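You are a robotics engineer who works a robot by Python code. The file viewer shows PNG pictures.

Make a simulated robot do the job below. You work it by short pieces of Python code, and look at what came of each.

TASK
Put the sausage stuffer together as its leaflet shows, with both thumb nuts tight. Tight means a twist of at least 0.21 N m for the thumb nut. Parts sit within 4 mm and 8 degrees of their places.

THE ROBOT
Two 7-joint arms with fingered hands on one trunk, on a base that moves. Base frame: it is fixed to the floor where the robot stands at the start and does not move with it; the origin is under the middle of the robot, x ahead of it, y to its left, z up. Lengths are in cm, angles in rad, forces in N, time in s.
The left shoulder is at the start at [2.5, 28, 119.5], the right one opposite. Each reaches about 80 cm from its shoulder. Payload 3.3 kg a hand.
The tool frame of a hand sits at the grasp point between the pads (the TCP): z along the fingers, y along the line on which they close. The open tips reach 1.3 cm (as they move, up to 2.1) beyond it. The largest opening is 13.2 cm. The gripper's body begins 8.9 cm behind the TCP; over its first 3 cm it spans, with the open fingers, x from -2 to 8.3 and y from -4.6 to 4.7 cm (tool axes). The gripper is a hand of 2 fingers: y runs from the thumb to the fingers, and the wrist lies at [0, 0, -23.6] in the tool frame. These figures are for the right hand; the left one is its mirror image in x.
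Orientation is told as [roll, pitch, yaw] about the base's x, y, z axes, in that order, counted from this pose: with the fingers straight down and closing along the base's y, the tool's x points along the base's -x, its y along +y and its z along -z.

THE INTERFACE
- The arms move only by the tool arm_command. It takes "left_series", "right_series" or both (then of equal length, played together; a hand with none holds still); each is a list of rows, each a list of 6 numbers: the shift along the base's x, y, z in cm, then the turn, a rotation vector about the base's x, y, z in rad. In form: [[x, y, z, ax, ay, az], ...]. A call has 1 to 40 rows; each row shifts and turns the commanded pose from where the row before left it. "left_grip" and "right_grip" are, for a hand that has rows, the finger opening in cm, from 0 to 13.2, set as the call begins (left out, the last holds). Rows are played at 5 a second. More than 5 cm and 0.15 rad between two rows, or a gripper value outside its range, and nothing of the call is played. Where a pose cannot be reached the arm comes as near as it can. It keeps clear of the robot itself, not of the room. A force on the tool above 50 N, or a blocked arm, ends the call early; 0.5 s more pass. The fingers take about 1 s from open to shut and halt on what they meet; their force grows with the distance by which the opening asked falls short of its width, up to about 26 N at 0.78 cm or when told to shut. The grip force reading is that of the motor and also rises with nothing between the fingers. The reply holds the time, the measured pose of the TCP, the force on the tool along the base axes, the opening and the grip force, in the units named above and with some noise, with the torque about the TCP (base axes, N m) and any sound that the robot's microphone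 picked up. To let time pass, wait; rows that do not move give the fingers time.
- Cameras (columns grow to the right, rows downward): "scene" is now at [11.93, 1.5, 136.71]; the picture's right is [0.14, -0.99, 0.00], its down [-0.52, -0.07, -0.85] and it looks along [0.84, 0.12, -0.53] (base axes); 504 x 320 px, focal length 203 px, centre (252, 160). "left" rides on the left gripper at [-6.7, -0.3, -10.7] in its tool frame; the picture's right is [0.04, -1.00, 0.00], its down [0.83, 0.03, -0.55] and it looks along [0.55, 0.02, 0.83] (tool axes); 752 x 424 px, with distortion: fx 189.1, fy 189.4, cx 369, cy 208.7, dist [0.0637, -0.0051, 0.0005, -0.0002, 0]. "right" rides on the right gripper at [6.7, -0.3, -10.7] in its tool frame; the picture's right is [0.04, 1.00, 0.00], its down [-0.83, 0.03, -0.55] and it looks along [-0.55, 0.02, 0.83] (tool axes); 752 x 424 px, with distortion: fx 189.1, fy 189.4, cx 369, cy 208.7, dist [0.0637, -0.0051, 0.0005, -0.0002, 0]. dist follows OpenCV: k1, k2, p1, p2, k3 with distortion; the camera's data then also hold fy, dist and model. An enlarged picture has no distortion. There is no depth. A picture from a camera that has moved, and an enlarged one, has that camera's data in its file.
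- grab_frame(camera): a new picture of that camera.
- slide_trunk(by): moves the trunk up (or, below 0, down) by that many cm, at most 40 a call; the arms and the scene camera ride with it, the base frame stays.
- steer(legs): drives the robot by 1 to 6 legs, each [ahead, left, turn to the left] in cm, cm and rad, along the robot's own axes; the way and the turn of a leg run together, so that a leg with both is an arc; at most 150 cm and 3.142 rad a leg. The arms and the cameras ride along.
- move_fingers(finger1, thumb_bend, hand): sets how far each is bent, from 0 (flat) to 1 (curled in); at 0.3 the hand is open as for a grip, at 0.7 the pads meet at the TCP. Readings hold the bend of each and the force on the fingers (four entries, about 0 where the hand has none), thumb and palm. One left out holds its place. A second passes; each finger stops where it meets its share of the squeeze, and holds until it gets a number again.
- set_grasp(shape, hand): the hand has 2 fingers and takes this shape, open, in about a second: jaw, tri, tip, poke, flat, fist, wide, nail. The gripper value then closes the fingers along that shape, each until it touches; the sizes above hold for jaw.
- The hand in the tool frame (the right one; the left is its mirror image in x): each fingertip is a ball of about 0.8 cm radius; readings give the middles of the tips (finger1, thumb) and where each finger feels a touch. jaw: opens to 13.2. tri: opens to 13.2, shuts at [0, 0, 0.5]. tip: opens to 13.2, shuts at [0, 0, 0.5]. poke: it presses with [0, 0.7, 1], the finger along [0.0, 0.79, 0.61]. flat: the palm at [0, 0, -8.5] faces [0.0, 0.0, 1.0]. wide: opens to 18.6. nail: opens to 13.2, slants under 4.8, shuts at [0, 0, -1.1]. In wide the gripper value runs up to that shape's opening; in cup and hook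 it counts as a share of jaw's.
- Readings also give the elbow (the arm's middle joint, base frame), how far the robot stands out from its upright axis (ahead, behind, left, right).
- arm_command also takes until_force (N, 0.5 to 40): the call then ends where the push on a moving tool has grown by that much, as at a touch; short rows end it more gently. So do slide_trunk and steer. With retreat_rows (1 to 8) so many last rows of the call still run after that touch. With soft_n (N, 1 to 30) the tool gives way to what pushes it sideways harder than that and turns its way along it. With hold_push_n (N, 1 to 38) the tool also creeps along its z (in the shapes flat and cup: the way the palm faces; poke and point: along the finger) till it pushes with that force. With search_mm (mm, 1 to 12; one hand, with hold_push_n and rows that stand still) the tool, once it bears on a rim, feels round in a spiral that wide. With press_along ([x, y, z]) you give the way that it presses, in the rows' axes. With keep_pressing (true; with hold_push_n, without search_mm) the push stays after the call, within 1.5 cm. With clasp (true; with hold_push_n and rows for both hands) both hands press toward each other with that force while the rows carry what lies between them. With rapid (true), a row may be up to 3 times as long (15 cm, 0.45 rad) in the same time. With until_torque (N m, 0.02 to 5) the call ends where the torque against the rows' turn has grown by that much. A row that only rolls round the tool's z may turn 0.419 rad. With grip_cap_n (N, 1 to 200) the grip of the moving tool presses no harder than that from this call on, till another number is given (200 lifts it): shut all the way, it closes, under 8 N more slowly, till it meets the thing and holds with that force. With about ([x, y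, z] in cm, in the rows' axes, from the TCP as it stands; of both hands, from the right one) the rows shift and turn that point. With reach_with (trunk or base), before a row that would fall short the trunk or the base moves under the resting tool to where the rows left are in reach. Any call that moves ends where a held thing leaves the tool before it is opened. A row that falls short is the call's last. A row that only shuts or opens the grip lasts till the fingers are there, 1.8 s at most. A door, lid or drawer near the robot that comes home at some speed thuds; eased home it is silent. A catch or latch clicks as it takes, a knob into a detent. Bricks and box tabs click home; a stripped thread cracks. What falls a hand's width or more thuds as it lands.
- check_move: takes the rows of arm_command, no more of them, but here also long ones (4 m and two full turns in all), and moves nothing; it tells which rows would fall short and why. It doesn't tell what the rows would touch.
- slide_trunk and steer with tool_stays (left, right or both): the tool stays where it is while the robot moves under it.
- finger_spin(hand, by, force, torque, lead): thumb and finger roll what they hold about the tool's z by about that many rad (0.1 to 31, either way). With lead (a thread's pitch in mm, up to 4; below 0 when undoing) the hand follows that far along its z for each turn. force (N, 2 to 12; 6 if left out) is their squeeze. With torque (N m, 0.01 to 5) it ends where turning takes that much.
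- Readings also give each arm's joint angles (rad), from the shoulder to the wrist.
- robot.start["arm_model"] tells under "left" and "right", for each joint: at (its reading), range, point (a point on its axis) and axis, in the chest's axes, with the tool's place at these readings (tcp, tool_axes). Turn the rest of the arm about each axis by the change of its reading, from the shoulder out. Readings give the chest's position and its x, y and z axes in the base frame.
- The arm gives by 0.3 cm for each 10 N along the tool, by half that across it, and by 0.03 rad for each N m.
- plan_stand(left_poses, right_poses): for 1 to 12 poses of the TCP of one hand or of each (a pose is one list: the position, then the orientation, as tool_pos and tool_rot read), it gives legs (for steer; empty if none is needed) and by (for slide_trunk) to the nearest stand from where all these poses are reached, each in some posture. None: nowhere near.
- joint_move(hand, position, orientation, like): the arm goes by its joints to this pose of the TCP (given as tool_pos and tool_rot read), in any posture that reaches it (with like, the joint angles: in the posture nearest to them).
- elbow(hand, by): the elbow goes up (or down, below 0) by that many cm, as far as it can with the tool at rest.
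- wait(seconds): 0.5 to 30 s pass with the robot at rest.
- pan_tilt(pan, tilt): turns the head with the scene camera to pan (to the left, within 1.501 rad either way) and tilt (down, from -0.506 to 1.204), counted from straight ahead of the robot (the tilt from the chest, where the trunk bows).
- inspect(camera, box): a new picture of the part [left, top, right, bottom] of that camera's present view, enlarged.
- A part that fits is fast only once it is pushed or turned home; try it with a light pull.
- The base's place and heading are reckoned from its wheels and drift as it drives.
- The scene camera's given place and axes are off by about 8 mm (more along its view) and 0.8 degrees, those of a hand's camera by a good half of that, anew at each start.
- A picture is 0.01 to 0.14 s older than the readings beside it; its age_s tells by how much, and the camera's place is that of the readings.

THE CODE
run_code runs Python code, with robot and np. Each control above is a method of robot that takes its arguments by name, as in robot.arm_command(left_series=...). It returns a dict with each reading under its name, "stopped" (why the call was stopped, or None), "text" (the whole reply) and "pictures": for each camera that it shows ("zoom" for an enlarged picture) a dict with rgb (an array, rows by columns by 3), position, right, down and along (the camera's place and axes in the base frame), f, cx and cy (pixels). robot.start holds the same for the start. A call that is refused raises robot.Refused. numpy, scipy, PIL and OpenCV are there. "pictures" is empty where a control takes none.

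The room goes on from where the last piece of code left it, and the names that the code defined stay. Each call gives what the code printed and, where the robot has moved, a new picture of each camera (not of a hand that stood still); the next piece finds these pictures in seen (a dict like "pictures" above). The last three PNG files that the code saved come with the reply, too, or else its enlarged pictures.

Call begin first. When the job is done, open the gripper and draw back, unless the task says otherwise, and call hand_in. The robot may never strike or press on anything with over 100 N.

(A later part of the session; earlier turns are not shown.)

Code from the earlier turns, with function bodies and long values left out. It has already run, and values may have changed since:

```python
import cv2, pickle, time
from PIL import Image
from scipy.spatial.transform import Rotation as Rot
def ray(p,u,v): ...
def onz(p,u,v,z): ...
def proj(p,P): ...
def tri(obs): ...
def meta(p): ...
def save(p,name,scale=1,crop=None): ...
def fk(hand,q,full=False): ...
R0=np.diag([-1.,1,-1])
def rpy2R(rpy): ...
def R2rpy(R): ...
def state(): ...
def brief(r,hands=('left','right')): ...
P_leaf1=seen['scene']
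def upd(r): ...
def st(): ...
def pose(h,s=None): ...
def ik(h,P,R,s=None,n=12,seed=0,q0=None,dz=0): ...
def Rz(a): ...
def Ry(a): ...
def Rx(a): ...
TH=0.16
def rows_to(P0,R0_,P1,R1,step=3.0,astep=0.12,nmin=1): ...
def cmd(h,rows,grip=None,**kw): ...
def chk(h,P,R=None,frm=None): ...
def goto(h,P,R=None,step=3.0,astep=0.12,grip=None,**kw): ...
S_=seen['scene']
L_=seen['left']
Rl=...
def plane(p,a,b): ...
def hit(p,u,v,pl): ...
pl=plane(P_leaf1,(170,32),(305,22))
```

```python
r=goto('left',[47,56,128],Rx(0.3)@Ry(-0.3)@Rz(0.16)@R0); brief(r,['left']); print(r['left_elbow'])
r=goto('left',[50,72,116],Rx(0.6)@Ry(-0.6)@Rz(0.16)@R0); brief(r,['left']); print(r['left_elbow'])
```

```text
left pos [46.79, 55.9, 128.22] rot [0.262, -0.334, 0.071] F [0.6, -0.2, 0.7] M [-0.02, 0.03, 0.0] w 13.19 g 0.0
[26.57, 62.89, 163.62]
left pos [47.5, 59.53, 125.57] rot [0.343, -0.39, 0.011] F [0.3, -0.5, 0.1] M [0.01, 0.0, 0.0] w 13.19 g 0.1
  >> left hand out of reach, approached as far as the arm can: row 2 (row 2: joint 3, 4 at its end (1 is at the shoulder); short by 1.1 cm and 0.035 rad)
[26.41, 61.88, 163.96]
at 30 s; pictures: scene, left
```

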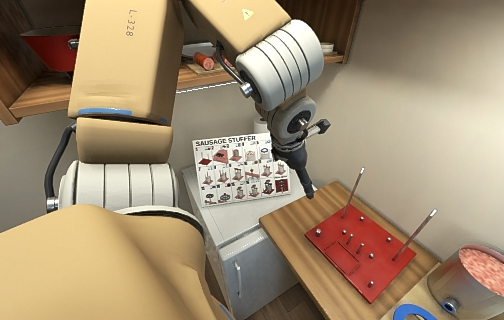

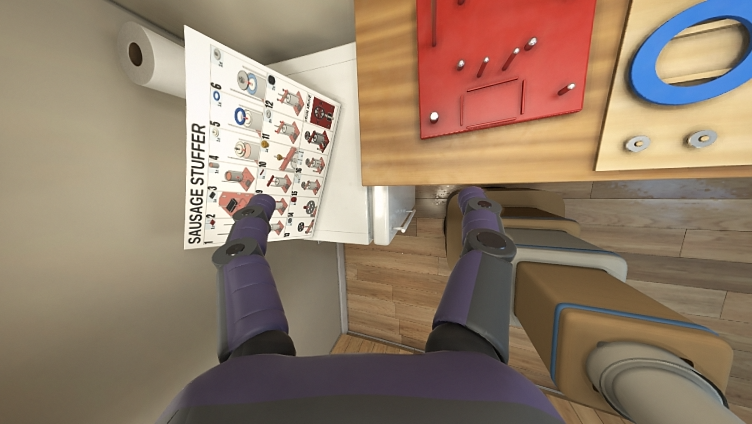

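```python
def Rzy(z,y):
    z=np.array(z,float);z/=np.linalg.norm(z);y=np.array(y,float);y=y-z*(y@z);y/=np.linalg.norm(y)
    return np.c_[np.cross(y,z),y,z]
print(st()['left_joint angles'])
for P,z in [([45,76,112],[0.3,0.7,-0.6]),([48,74,112],[0.2,0.8,-0.5]),([46,72,112],[0.5,0.5,-0.7])]:
  for sg in (1,-1):
    R=Rzy(z,sg*np.cross([0,0,1],z)); print(P,z,sg,R2rpy(R), 'cam',P+R@[-6.7,-.3,-10.7])
    for q,m,e in ik('left',P,R,n=8): print('  ',q,round(m,2),e)
```

```text
[2.751, 0.559, -2.545, 2.522, -1.073, 0.026, -1.637]
[45, 76, 112] [0.3, 0.7, -0.6] 1 [-0.   -0.9   1.17] cam [ 43.6   71.97 123.88]
   [ 0.43 -0.37  0.56  2.25  1.33 -0.78  0.2 ] 0.03 [ 31.79  39.13 117.23]
   [-0.06  0.45  0.36  2.27 -0.97 -1.76 -3.  ] 0.0 [ 15.7  59.7 115.5]
[45, 76, 112] [0.3, 0.7, -0.6] -1 [ 0.    0.9  -1.98] cam [ 39.78  64.58 113.36]
   [ 0.08  1.23 -0.66  2.28  0.5  -1.74 -0.16] 0.24 [ 15.69  73.08 130.12]
   [-0.16  1.02 -0.2   2.28  0.07 -1.73 -0.07] 0.23 [ 13.21  70.29 125.32]
   [ 0.42 -0.36  0.54  2.25  1.35 -0.79 -2.94] 0.04 [ 31.59  39.39 117.03]
[48, 74, 112] [0.2, 0.8, -0.5] 1 [ 0.   -1.03  1.33] cam [ 46.91  68.42 123.28]
   [ 0.31 -0.35  0.24  2.05  1.34 -0.45  0.65] 0.05 [ 29.13  38.62 115.91]
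   [ 0.17  0.74 -0.29  2.1  -0.66 -2.   -2.66] 0.0 [ 20.26  65.92 120.13]
[48, 74, 112] [0.2, 0.8, -0.5] -1 [-0.    1.03 -1.82] cam [ 44.65  61.83 111.82]
   [ 0.31 -0.34  0.23  2.05  1.35 -0.45 -2.49] 0.06 [ 29.07  38.8  115.83]
   [ 0.41  1.01 -0.83  2.12 -0.03 -1.98  0.3 ] 0.03 [ 21.63  70.68 126.25]
[46, 72, 112] [0.5, 0.5, -0.7] 1 [-0.   -0.79  0.79] cam [ 44.17  69.74 124.29]
   [-0.26  0.51  0.13  2.4   0.47 -1.56  1.9 ] 0.11 [ 10.72  59.89 116.31]
   [ 1.89  1.2  -2.32  2.4  -1.39 -1.02 -1.27] 0.08 [ 24.95  74.12 143.51]
[46, 72, 112] [0.5, 0.5, -0.7] -1 [ 0.    0.79 -2.36] cam [ 37.08  63.5  114.77]
   [-0.27  0.53  0.12  2.4   0.49 -1.56 -1.24] 0.11 [ 10.66  60.23 116.51]
   [ 1.89  1.2  -2.32  2.4  -1.39 -1.02  1.87] 0.08 [ 24.94  74.13 143.5 ]
at 30 s; pictures: none, as the robot has not moved
```

```python
for P,Rl in [([50,70,116],Rx(0.3)@Rz(0.16)@R0),([52,74,114],Rx(0.3)@Ry(-0.1)@Rz(0.16)@R0),([54,76,114],Rx(0.45)@Ry(-0.25)@Rz(0.16)@R0),([54,76,114],Rx(0.45)@Ry(-0.25)@Rz(-0.2)@R0)]:
    print(chk('left',P,Rl))
    for q,m,e in ik('left',P,Rl,n=1,q0=st()['left_joint angles']): print('  ',q,round(m,2),e)
```

```text
every row is in reach
left fingertips at the last pose, as now bent (base frame): [[48.8, 77.2, 117.5], [51.1, 63.1, 113.2]]
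   [ 2.2   0.78 -2.42  1.79 -1.31  0.11 -2.29] 0.14 [ 32.58  68.11 152.46]
every row is in reach
left fingertips at the last pose, as now bent (base frame): [[50.8, 81.2, 115.4], [53.2, 67.1, 111.3]]
   [ 2.08  0.93 -2.3   1.68 -1.29 -0.05 -2.48] 0.17 [ 30.7   70.72 148.94]
every row is in reach
left fingertips at the last pose, as now bent (base frame): [[52.9, 82.9, 116.3], [55.2, 69.4, 110.5]]
   [ 1.99  1.01 -2.2   1.77 -1.28 -0.34 -2.48] 0.19 [ 29.61  71.79 147.05]
every row is in reach
left fingertips at the last pose, as now bent (base frame): [[55.5, 82.6, 116.9], [52.6, 69.8, 109.9]]
   [ 2.02  1.   -2.24  1.77 -1.26 -0.33 -2.83] 0.17 [ 29.69  71.67 147.41]
at 30 s; pictures: scene
```

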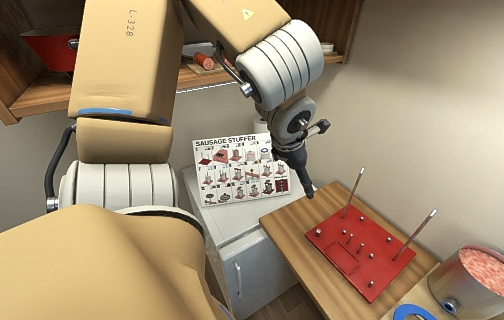

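```python
r=goto('left',[51,71,113],Rx(0.38)@Ry(-0.15)@Rz(0.16)@R0); brief(r,['left']); print(r['left_elbow'])
```

```text
left pos [51.05, 70.93, 113.06] rot [0.358, -0.195, 0.095] F [0.4, -0.2, 0.4] M [0.04, 0.02, 0.0] w 13.19 g 0.0
[31.48, 69.9, 150.29]
at 32 s; pictures: scene, left
```

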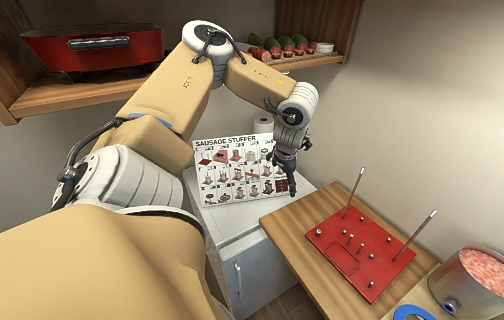

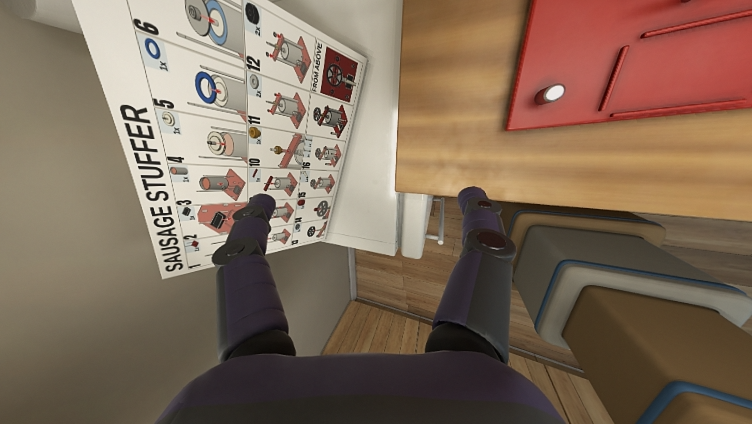

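```python
def projN(p,P):
    q=P-np.array(p['position'])
    z=q@p['along'];x=q@p['right']/z;y=q@p['down']/z
    if p.get('dist') is not None:
        k1,k2,p1,p2,k3=p['dist']; r2=x*x+y*y; k=1+k1*r2+k2*r2*r2+k3*r2**3
        x,y=x*k+2*p1*x*y+p2*(r2+2*x*x), y*k+p1*(r2+2*y*y)+2*p2*x*y
    u=p['f']*x+p['cx'];v=p.get('fy',p['f'])*y+p['cy']
    return np.where(z>0,u,-1e4),np.where(z>0,v,-1e4)
def warp(pics,O,ex,ey,w,h,res):
    # O: top-left corner; ex right, ey down (unit); w,h cm; res px/cm
    X,Y=np.meshgrid((np.arange(int(w*res))+.5)/res,(np.arange(int(h*res))+.5)/res)
    P=np.array(O)+X[...,None]*np.array(ex)+Y[...,None]*np.array(ey)
    out=np.zeros(P.shape,np.uint8);best=np.full(X.shape,-1.)
    for p in pics:
        u,v=projN(p,P);H,W=p['rgb'].shape[:2]
        m=np.minimum(np.minimum(u,W-1-u),np.minimum(v,H-1-v))
        sc=np.where(m>=0,p['f']*10+m,-1)
        im=cv2.remap(p['rgb'],(u-.5).astype(np.float32),(v-.5).astype(np.float32),cv2.INTER_CUBIC,borderMode=cv2.BORDER_REPLICATE)
        k=sc>best;out[k]=im[k];best[k]=sc[k]
    return out
def zoom(cam,box):
    return robot.inspect(camera=cam,box=[int(round(b)) for b in box])['pictures']['zoom']
def tiles(cam,box,mag=6):
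    W,H=(504,320) if cam=='scene' else (752,424)
    w,h=W/mag,H/mag; x0,y0,x1,y1=box; x0=max(x0,0);y0=max(y0,0);x1=min(x1,W);y1=min(y1,H)
    nx=int(np.ceil(max(x1-x0-w,0)/(w*.85)))+1; ny=int(np.ceil(max(y1-y0-h,0)/(h*.85)))+1
    out=[]
    for a in np.linspace(x0,max(x1-w,x0),nx):
        for b in np.linspace(y0,max(y1-h,y0),ny):
            a=min(a,W-w);b=min(b,H-h)
            out.append(zoom(cam,[a,b,a+w,b+h]))
    return out
r=cmd('left',[[0]*6]*3,grip=0.5)
LL=robot.grab_frame(camera='left')['pictures']['left']
T=tiles('left',[90,0,372,282]);print(len(T),meta(T[0]),T[0]['rgb'].shape)
tl=tri([(LL,162,279),(P_leaf1,184,114),(S_,192,139)]);br=tri([(LL,368,58),(P_leaf1,293,176),(S_,290,194)]);bl=tri([(LL,326,239),(P_leaf1,199,191),(S_,205,206)])
print(tl,br,bl)
ex=br[0]-bl[0];w=np.linalg.norm(ex);ex/=w;ey=bl[0]-tl[0];ey-=ex*(ey@ex);h=np.linalg.norm(ey);ey/=h;print(w,h)
im=warp(T,tl[0]-ex-ey,ex,ey,w+2,h+2,40)
Image.fromarray(im).save('leaf.png')
```

```text
15 {'position': array([ 55.9 ,  67.34, 124.07]), 'right': array([ 0.12, -0.93, -0.35]), 'down': array([-0.9 , -0.25,  0.36]), 'along': array([-0.42,  0.27, -0.87]), 'f': 1167.0, 'cx': 1584.8, 'cy': 1182.7, 'age_s': 0.032} (421, 752, 3)
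(array([ 26.22, 107.58, 111.13]), [0.63, 0.5, 0.56]) (array([64.68, 83.01, 86.64]), [0.38, 0.13, 0.33]) (array([25.2 , 90.61, 85.64]), [0.14, 0.82, 0.79])
40.217855967496824 30.603968060894655
at 35 s; pictures: scene, left, leaf.png
```

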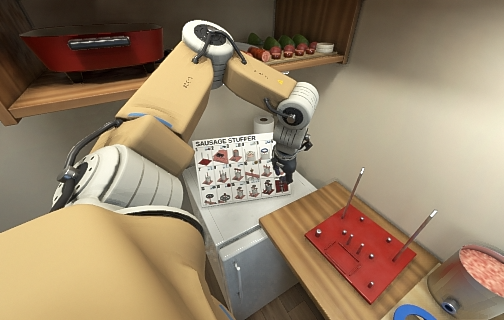

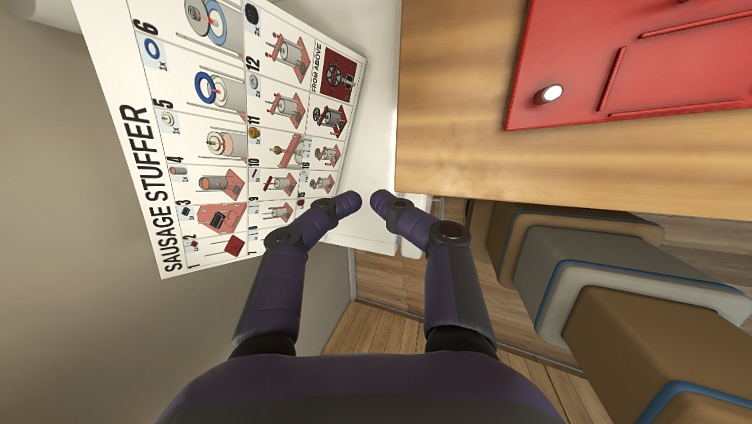

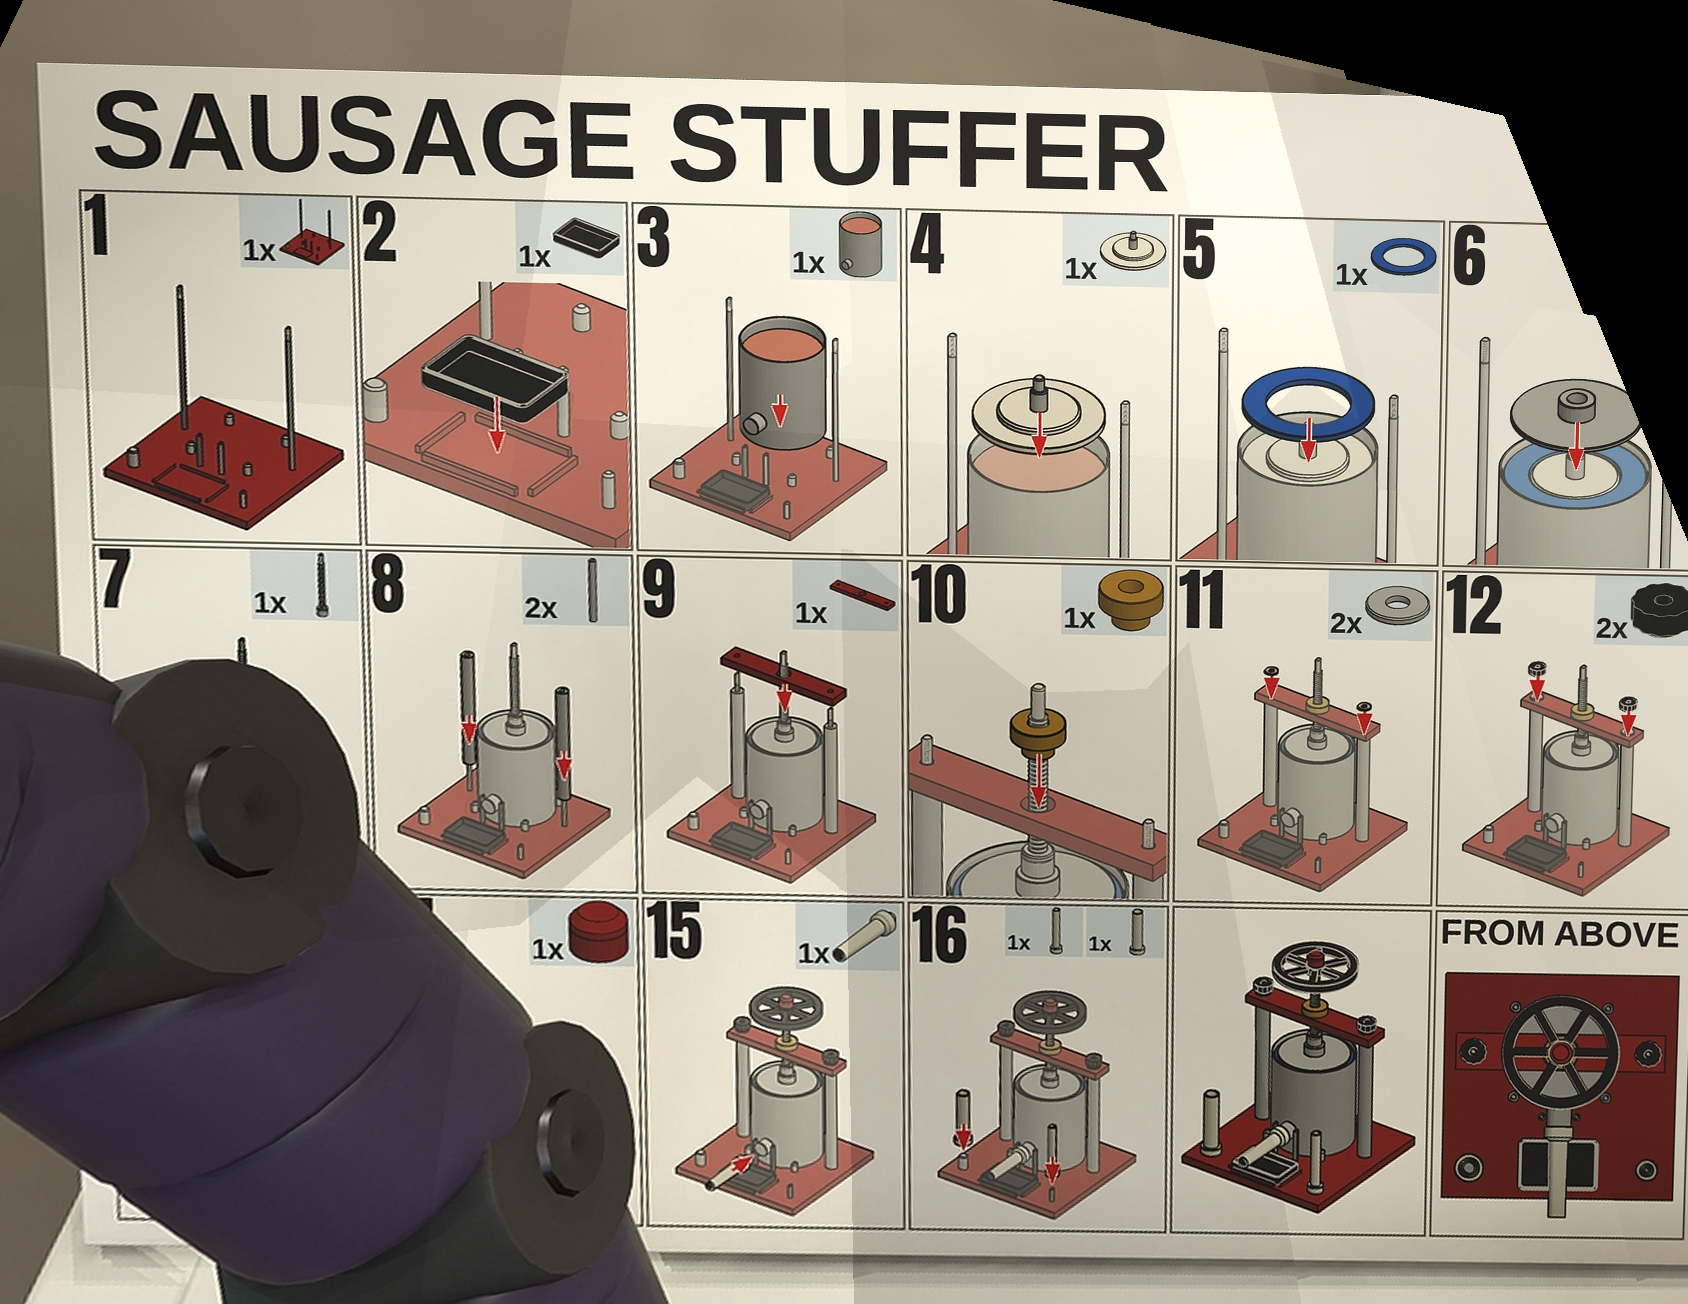

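```python
O_=tl[0]-ex-ey
Image.fromarray(warp(T,O_+22*ex+22*ey,ex,ey,21,10,70)).save('leaf_b.png')
r=goto('left',[48,72,113],Rx(0.38)@Ry(0.15)@Rz(0.16)@R0,grip=0.5); brief(r,['left'])
LL2=robot.grab_frame(camera='left')['pictures']['left']
cs=np.array([proj(LL2,O_+a*ex+b*ey) for a in (1,17) for b in (12,32)]);print(cs)
T2=tiles('left',[cs[:,0].min(),cs[:,1].min(),cs[:,0].max(),cs[:,1].max()])
Image.fromarray(warp(T2,O_+1*ex+12*ey,ex,ey,16,20,50)).save('leaf_a.png')
```

```text
left pos [47.91, 72.14, 112.98] rot [0.394, 0.079, 0.204] F [-0.7, -0.3, -0.1] M [0.01, 0.01, 0.03] w 0.49 g 0.0
[[250.14 208.77]
 [334.82 190.97]
 [232.21 142.01]
 [345.8  137.9 ]]
at 36 s; pictures: scene, left, leaf_b.png, leaf_a.png
```

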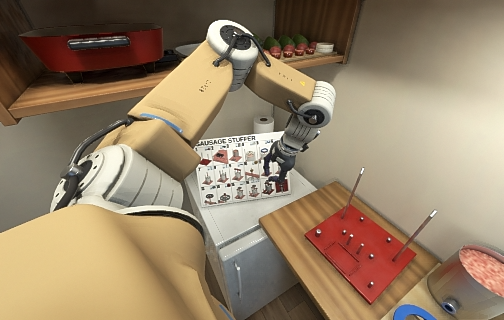

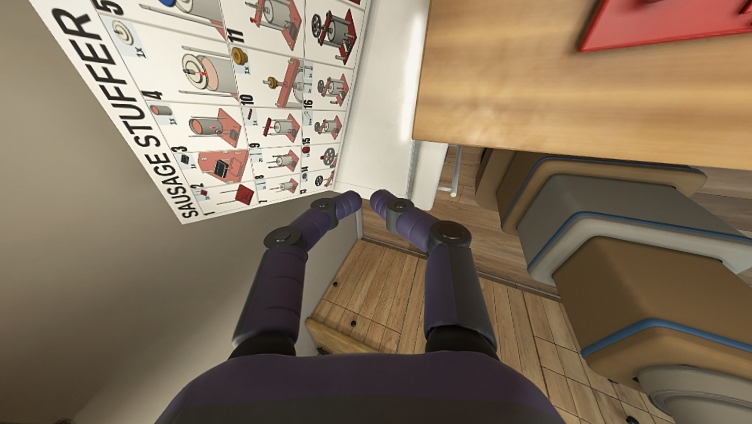

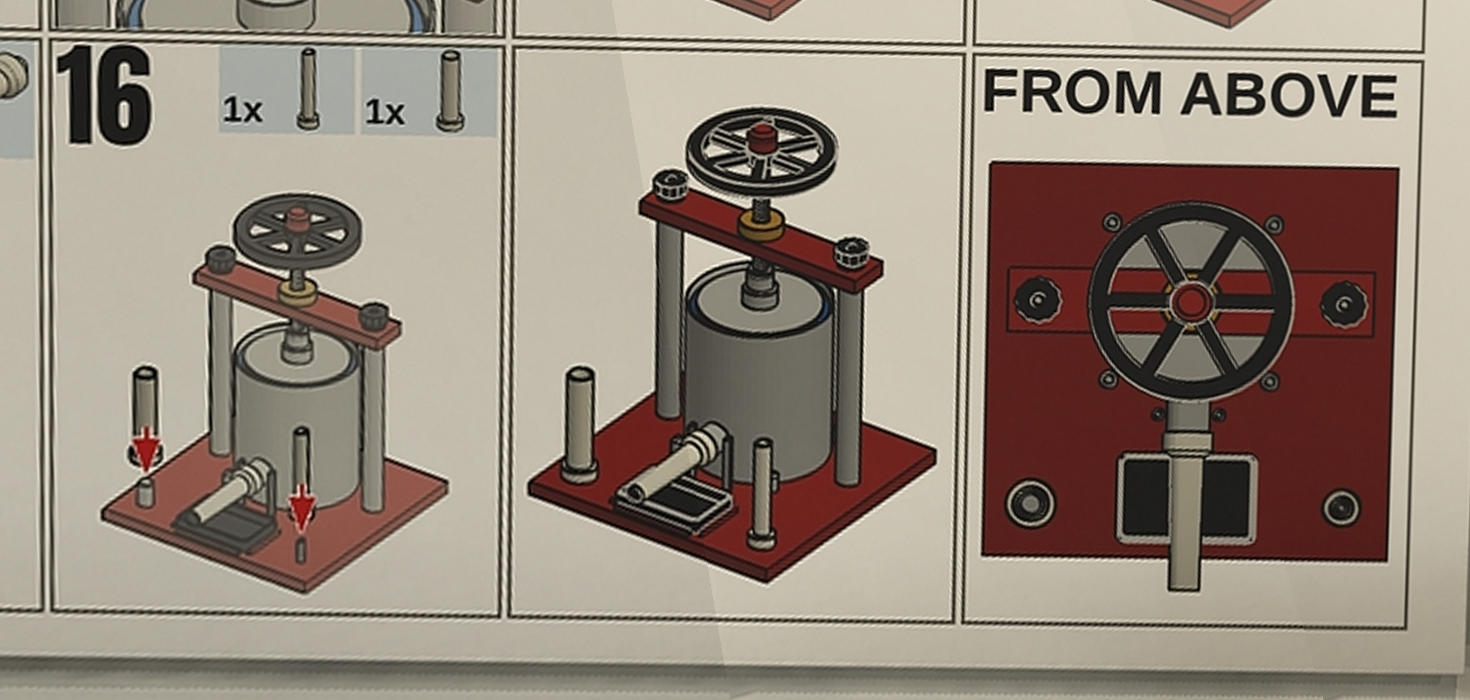

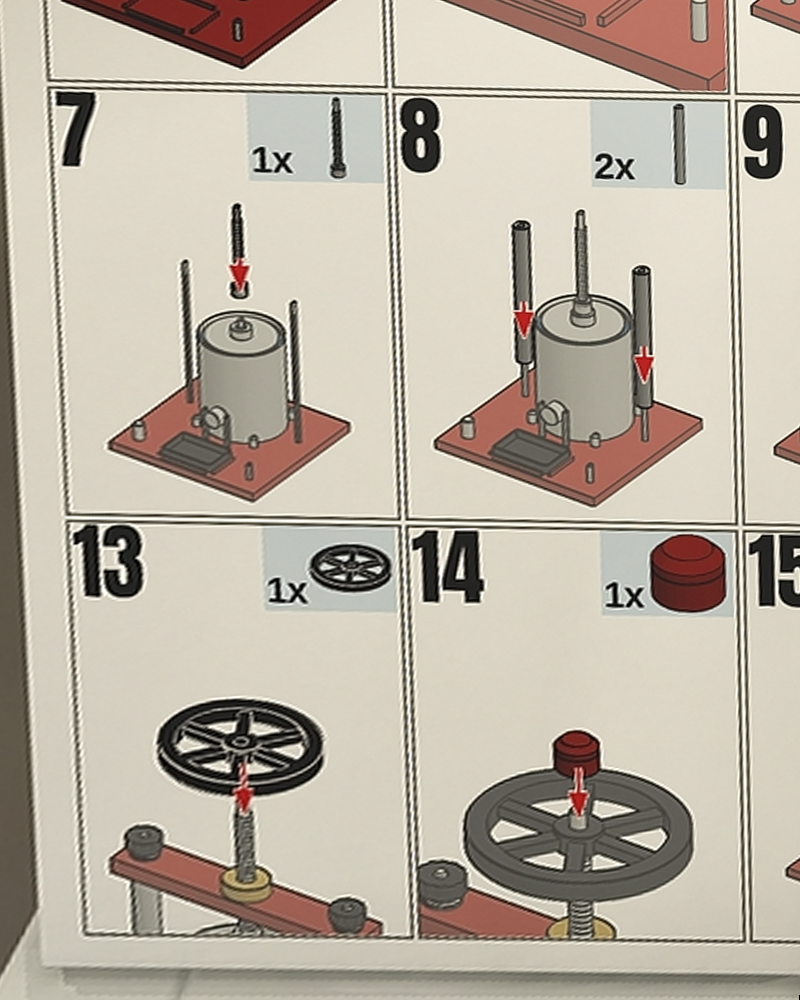

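```python
r=goto('left',[50,62,128],Rz(0.16)@R0,grip=10); brief(r,['left'])
print(chk('right',[52,-12,132],Rz(0.16)@R0))
r=goto('right',[52,-12,132],Rz(0.16)@R0); brief(r,['right']); print(r['right_elbow'])
r=robot.pan_tilt(pan=0.0, tilt=0.95)
```

```text
left pos [50.14, 62.08, 128.04] rot [0.0, 0.0, 0.159] F [0.1, 0.3, -0.2] M [-0.02, -0.03, 0.0] w 9.96 g 0.1
every row is in reach
right fingertips at the last pose, as now bent (base frame): [[50.9, -4.8, 131.4], [53.3, -19.4, 131.4]]
right pos [52.07, -11.99, 131.78] rot [-0.001, 0.002, 0.159] F [0.3, -0.2, 0.2] M [0.0, -0.03, 0.0] w 13.22 g 0.1
[37.71, -28.5, 160.06]
at 43 s; pictures: scene, right, left
```

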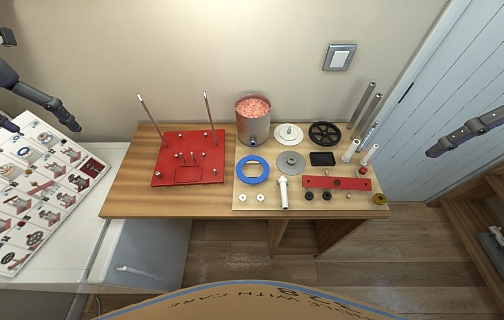

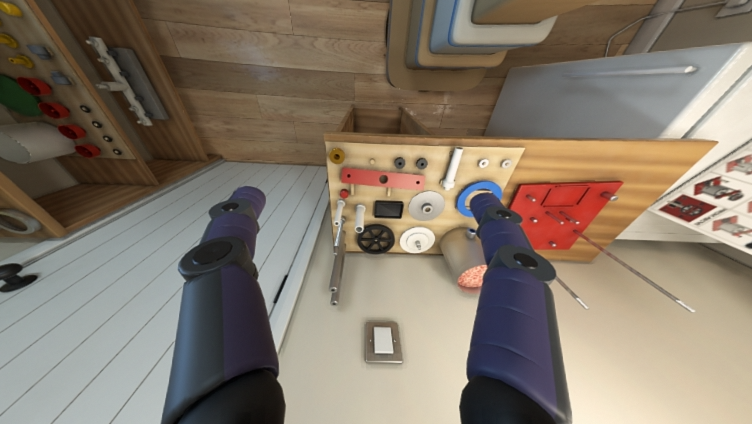

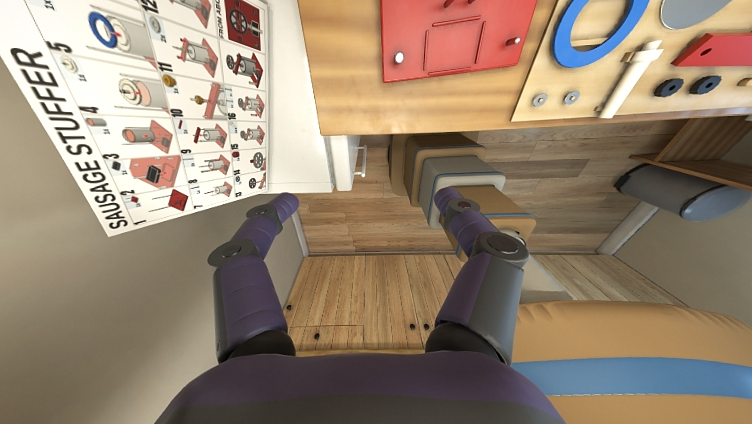

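```python
import copy
def U(u,v,z=0):  # table frame -> base frame
    return Rz(TH)@np.array([u,v,z],float)
def toU(P): return Rz(-TH)@np.array(P,float)
def render(pics,V,W,H):
    X,Y=np.meshgrid((np.arange(W)+.5-V['cx'])/V['f'],(np.arange(H)+.5-V['cy'])/V['f'])
    D=X[...,None]*V['right']+Y[...,None]*V['down']+V['along']
    out=np.zeros((H,W,3),np.float32);ws=np.zeros((H,W),np.float32)
    for p in pics:
        u,v=projN(p,np.array(p['position'])+D);h,w=p['rgb'].shape[:2]
        m=np.minimum(np.minimum(u,w-u),np.minimum(v,h-v))
        wt=(np.clip(m,0,30)*(p['f']/200)**4).astype(np.float32)
        if wt.max()<=0: continue
        im=cv2.remap(p['rgb'],(u-.5).astype(np.float32),(v-.5).astype(np.float32),cv2.INTER_CUBIC,borderMode=cv2.BORDER_REPLICATE)
        out+=im*wt[...,None];ws+=wt
    return np.clip(out/np.maximum(ws,1e-6)[...,None],0,255).astype(np.uint8)
def view(cam,Cc,wcm,hcm=None,px=900,up=None,mag=6):
    hcm=hcm or wcm*0.75
    fr=robot.grab_frame(camera=cam); upd(fr); p=fr['pictures'][cam]; o=np.array(p['position'])
    a=np.array(Cc,float)-o;d=np.linalg.norm(a);a/=d
    if up is None: up=np.array([0,0,1.])+U(1,0)*0.5
    rt=np.cross(a,up);rt/=np.linalg.norm(rt);dn=np.cross(a,rt)
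    W=int(px);H=int(px*hcm/wcm)
    V=dict(position=o,right=rt,down=dn,along=a,f=px*d/wcm,cx=W/2,cy=H/2,cam=cam)
    cs=np.array([proj(p,np.array(Cc)+i*wcm/2*rt+j*hcm/2*dn) for i in (-1,0,1) for j in (-1,0,1)])
    T=tiles(cam,[cs[:,0].min()-1,cs[:,1].min()-1,cs[:,0].max()+1,cs[:,1].max()+1],mag)
    V['rgb']=render(T+[p],V,W,H); V['raw']=meta(p); V['state']={k:v for k,v in st().items() if k not in('pictures','text')}
    return V
def show(V,name,marks=(),lines=(),ticks=True,gain=None):
    im=V['rgb'].copy()
    if gain: im=(255*(im/255.)**gain).astype(np.uint8)
    H,W=im.shape[:2]
    if ticks:
        for x in range(0,W,50):
            cv2.line(im,(x,0),(x,8),(0,255,255),1)
            if x%100==0: cv2.putText(im,str(x),(x+2,20),0,0.4,(0,255,255),1)
        for y in range(0,H,50):
            cv2.line(im,(0,y),(8,y),(0,255,255),1)
            if y%100==0: cv2.putText(im,str(y),(10,y+4),0,0.4,(0,255,255),1)
    for m in marks:
        q=proj(V,m)-.5; cv2.drawMarker(im,(int(round(q[0])),int(round(q[1]))),(0,255,0),cv2.MARKER_CROSS,12,1)
    for L in lines:
        u,v=projN(V,np.array(L)); pts=np.round((np.c_[u,v]-.5)*16).astype(np.int32)
        cv2.polylines(im,[pts],False,(0,255,0),1,cv2.LINE_AA,4)
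    Image.fromarray(im).save(name)
def circ(c,r,n=(0,0,1),N=72):
    n=np.array(n,float);n/=np.linalg.norm(n);a=np.cross(n,[1,0.1,0]) if abs(n[2])>.5 else np.cross(n,[0,0,1]);a/=np.linalg.norm(a);b=np.cross(n,a)
    t=np.linspace(0,2*np.pi,N);return np.array(c)+r*(np.cos(t)[:,None]*a+np.sin(t)[:,None]*b)
upd(robot.wait(seconds=.5))
Va=view('scene',U(77,-3,96),62,50,px=1400); show(Va,'a.png')
Vb=view('scene',U(78,39,100),38,46,px=900); show(Vb,'b.png')
```

```text
at 43 s; pictures: scene, a.png, b.png
```

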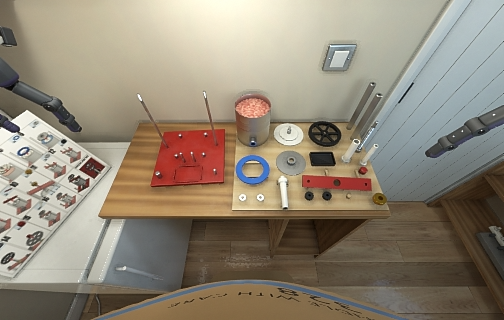

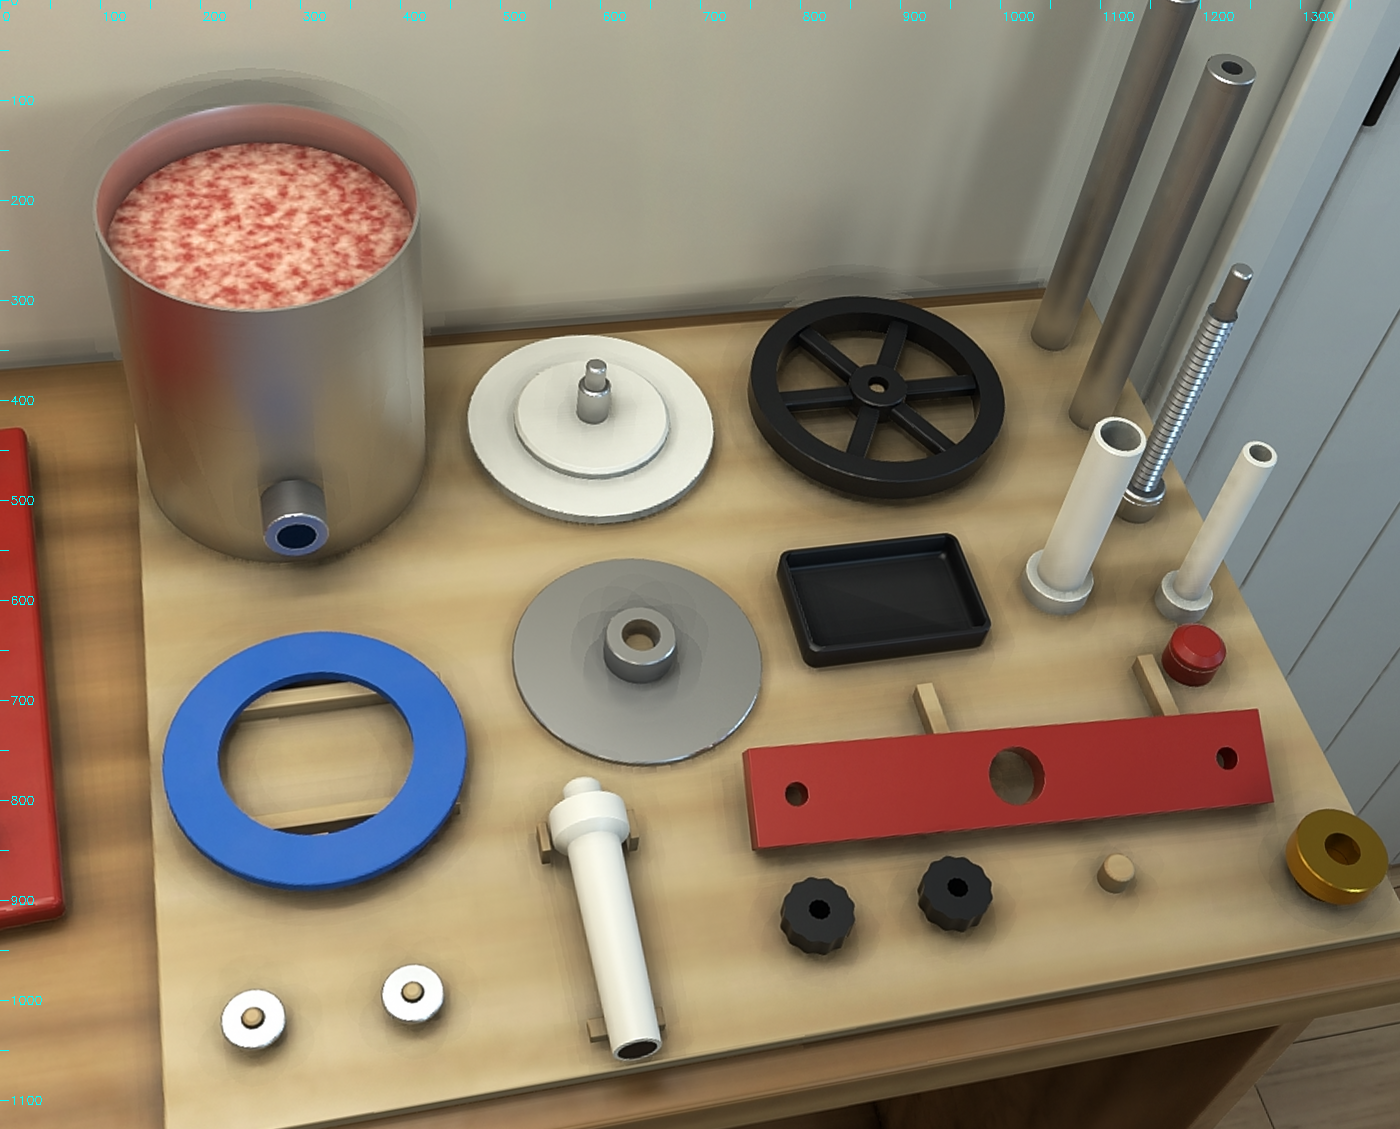

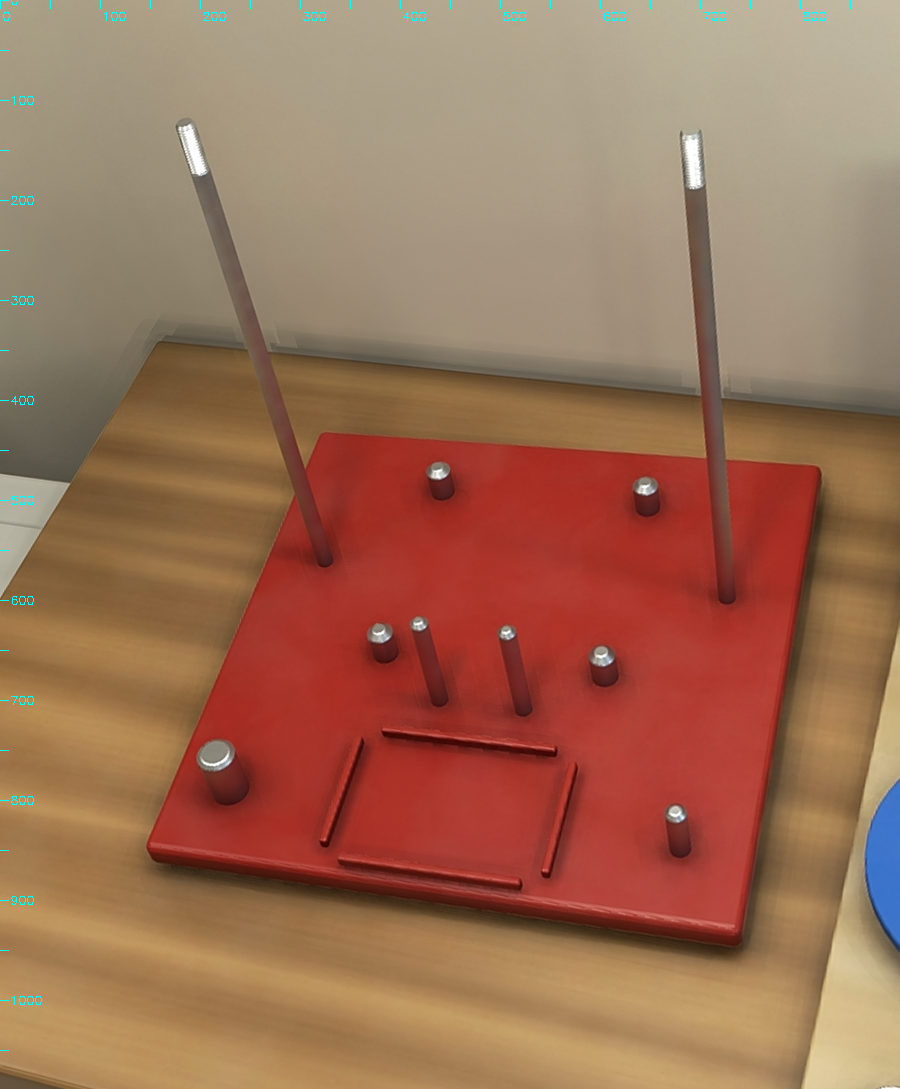

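```python
def full(cam,mag=2.5,box=None):
    fr=robot.grab_frame(camera=cam); upd(fr); p=fr['pictures'][cam]
    H,W=p['rgb'].shape[:2]
    T=tiles(cam,box or [0,0,W,H],mag)
    return dict(cam=cam,raw=p,T=T,state={k:v for k,v in st().items() if k not in('pictures','text')})
t0=time.time()
CAL=[full('scene',4,[80,60,420,260]),full('right'),full('left')]
print(time.time()-t0)
for P,R in [(U(58,-5,120),Rz(TH+0.7)@R0),(U(60,-5,112),Rz(TH-0.9)@R0),(U(60,10,115),Rz(TH)@R0),(U(60,10,115),Rz(TH+0.9)@R0)]:
    print(chk('right',P,R))
```

```text
21.58159613609314
every row is in reach
right fingertips at the last pose, as now bent (base frame): [[52.4, 9.1, 119.6], [63.7, -0.6, 119.6]]
every row is in reach
right fingertips at the last pose, as now bent (base frame): [[65.0, 10.0, 111.7], [55.0, -0.9, 111.7]]
every row is in reach
right fingertips at the last pose, as now bent (base frame): [[56.4, 26.7, 114.6], [58.8, 12.1, 114.6]]
every row is in reach
right fingertips at the last pose, as now bent (base frame): [[51.2, 23.0, 114.6], [64.1, 15.8, 114.6]]
at 43 s; pictures: scene, 149_zoom.png, 150_zoom.png, 151_zoom.png
```

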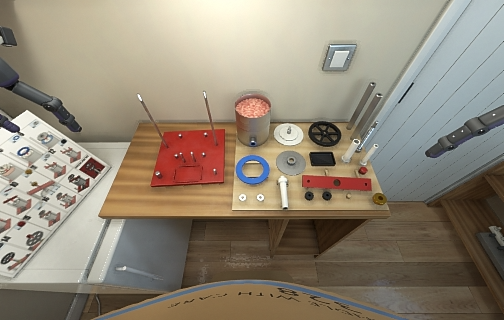

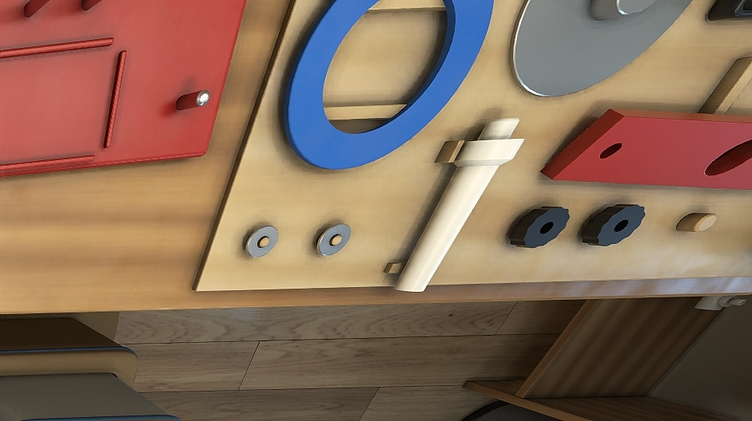

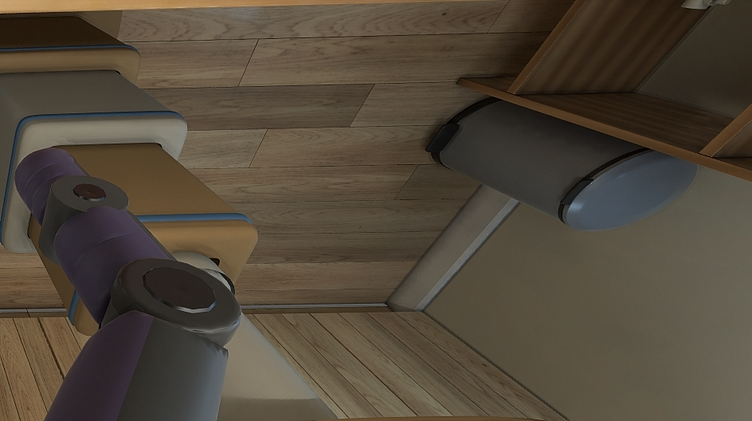

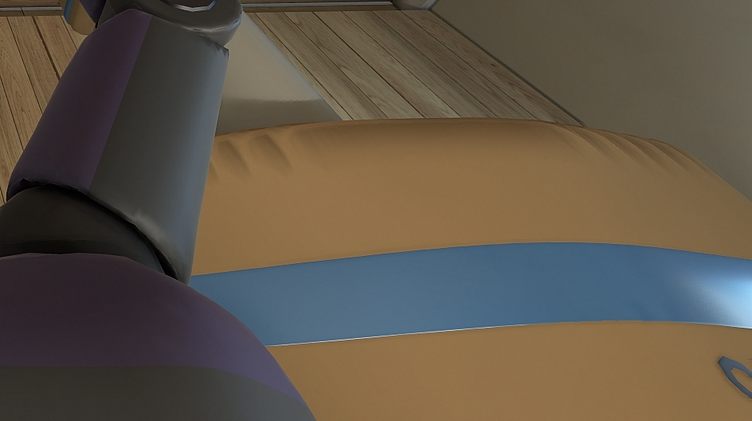

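```python
def nopic(): Image.fromarray(np.zeros((8,8,3),np.uint8)).save('none.png')
for P,R in [(U(58,-8,120),Rz(TH+0.7)@R0),(U(61,-8,110),Rz(TH-0.9)@R0),(U(62,10,112),Rz(TH)@R0),(U(62,10,120),Rz(TH+0.9)@R0)]:
    r=goto('right',P,R); brief(r,['right'])
    upd(robot.wait(seconds=0.5))
    CAL.append(full('right'))
nopic()
```

```text
right pos [58.51, 1.46, 120.09] rot [-0.001, 0.001, 0.859] F [-0.8, 0.3, 0.3] M [0.0, -0.02, 0.03] w 13.22 g 0.1
right pos [61.63, 1.88, 109.97] rot [-0.004, -0.007, -0.732] F [-0.3, -0.6, 0.3] M [0.01, -0.02, -0.02] w 13.22 g 0.1
right pos [59.57, 19.16, 112.03] rot [0.007, 0.008, 0.162] F [-0.8, 0.5, -0.2] M [0.02, 0.04, 0.01] w 13.22 g 0.1
right pos [59.68, 19.81, 120.22] rot [-0.001, -0.002, 1.059] F [0.3, -0.1, -0.5] M [-0.02, 0.0, 0.03] w 13.22 g 0.0
at 56 s; pictures: scene, right, none.png
```

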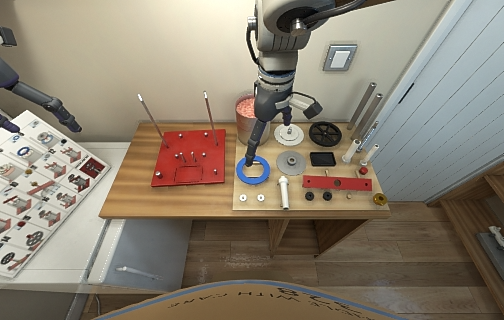

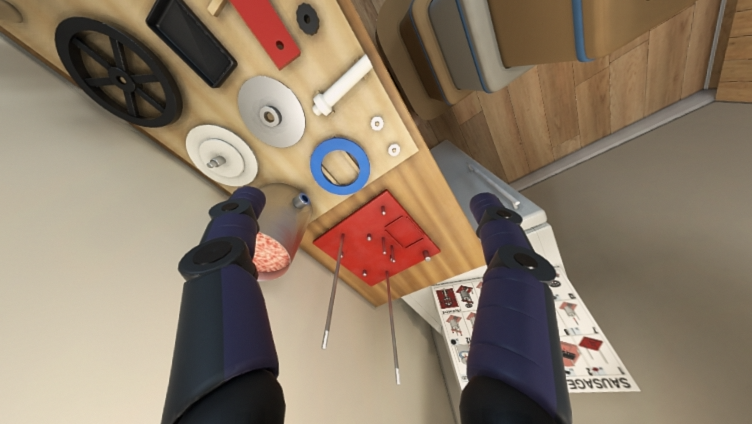

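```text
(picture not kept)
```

```python
def ortho(pics,O,ex,ey,w,h,res):
    X,Y=np.meshgrid((np.arange(int(w*res))+.5)/res,(np.arange(int(h*res))+.5)/res)
    P=np.array(O)+X[...,None]*np.array(ex)+Y[...,None]*np.array(ey)
    out=np.zeros(P.shape,np.float32);ws=np.zeros(X.shape,np.float32)
    for p in pics:
        u,v=projN(p,P);H,W=p['rgb'].shape[:2]
        m=np.minimum(np.minimum(u,W-u),np.minimum(v,H-v))
        wt=(np.clip(m,0,30)*(p['f']/200)**4).astype(np.float32)
        if wt.max()<=0: continue
        im=cv2.remap(p['rgb'],(u-.5).astype(np.float32),(v-.5).astype(np.float32),cv2.INTER_CUBIC,borderMode=cv2.BORDER_REPLICATE)
        out+=im*wt[...,None];ws+=wt
    return np.clip(out/np.maximum(ws,1e-6)[...,None],0,255).astype(np.uint8)
PL={'table':(U(100,76,91.5),U(0,-1),U(-1,0),108,46,16),
    'meat':(U(98,26,104),U(0,-1),U(-1,0),22,22,30),
    'floor':(U(100,70,0),U(0,-1),U(-1,0),170,170,5),
    'leaf':(O_,ex,ey,43,33,20)}
sift=cv2.SIFT_create(contrastThreshold=0.015)
def feats(c):
    c['F']={}
    for k,(O,e1,e2,w_,h_,res) in PL.items():
        im=ortho(c['T']+[c['raw']],O,e1,e2,w_,h_,res); g=cv2.cvtColor(im,cv2.COLOR_RGB2GRAY)
        mask=cv2.erode((g>0).astype(np.uint8),np.ones((15,15)))
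        kp,de=sift.detectAndCompute(g,mask)
        if de is None: continue
        xy=(np.array([p.pt for p in kp])+.25)/res
        c['F'][k]=(O+xy[:,:1]*e1+xy[:,1:]*e2,de,im)
def match(a,b,k,tol):
    if k not in a['F'] or k not in b['F']: return []
    Pa,da,_=a['F'][k];Pb,db,_=b['F'][k]
    D=np.linalg.norm(Pa[:,None]-Pb[None],axis=2)
    S=np.sqrt(np.maximum((da**2).sum(1)[:,None]+(db**2).sum(1)[None]-2*da@db.T,0)); S[D>tol]=1e4
    out=[]
    if S.shape[1]<2: return out
    j=S.argmin(1);s2=np.partition(S,1,axis=1)[:,1];i2=S.argmin(0)
    for i in range(len(Pa)):
        if S[i,j[i]]<200 and S[i,j[i]]<0.7*s2[i] and i2[j[i]]==i: out.append((Pa[i],Pb[j[i]]))
    return out
t0=time.time()
for c in CAL: feats(c)
MM=[]
for i in range(len(CAL)):
    for j in range(i):
        n=[]
        for k,tol in (('table',2.5),('meat',2.5),('floor',5),('leaf',3)):
            m=match(CAL[i],CAL[j],k,tol); n.append(len(m)); MM+=[(i,j,k,a,b) for a,b in m]
        print(i,j,CAL[i]['cam'],CAL[j]['cam'],n)
print(time.time()-t0)
Image.fromarray(CAL[5]['F']['table'][2]).save('o.png')
```

```text
1 0 right scene [71, 99, 39, 171]
2 0 left scene [18, 0, 3, 178]
2 1 left right [5, 0, 49, 187]
3 0 right scene [78, 219, 4, 47]
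3 1 right right [171, 134, 22, 9]
3 2 right left [10, 0, 5, 625]
4 0 right scene [75, 26, 0, 0]
4 1 right right [42, 8, 47, 0]
4 2 right left [7, 0, 50, 0]
4 3 right right [76, 19, 6, 0]
5 0 right scene [129, 329, 2, 146]
5 1 right right [136, 96, 5, 126]
5 2 right left [13, 0, 5, 77]
5 3 right right [77, 249, 6, 1]
5 4 right right [62, 22, 8, 0]
6 0 right scene [120, 180, 1, 83]
6 1 right right [164, 13, 4, 297]
6 2 right left [5, 0, 4, 268]
6 3 right right [111, 134, 2, 374]
6 4 right right [53, 0, 2, 0]
6 5 right right [167, 145, 1, 68]
40.36355113983154
at 56 s; pictures: o.png
```

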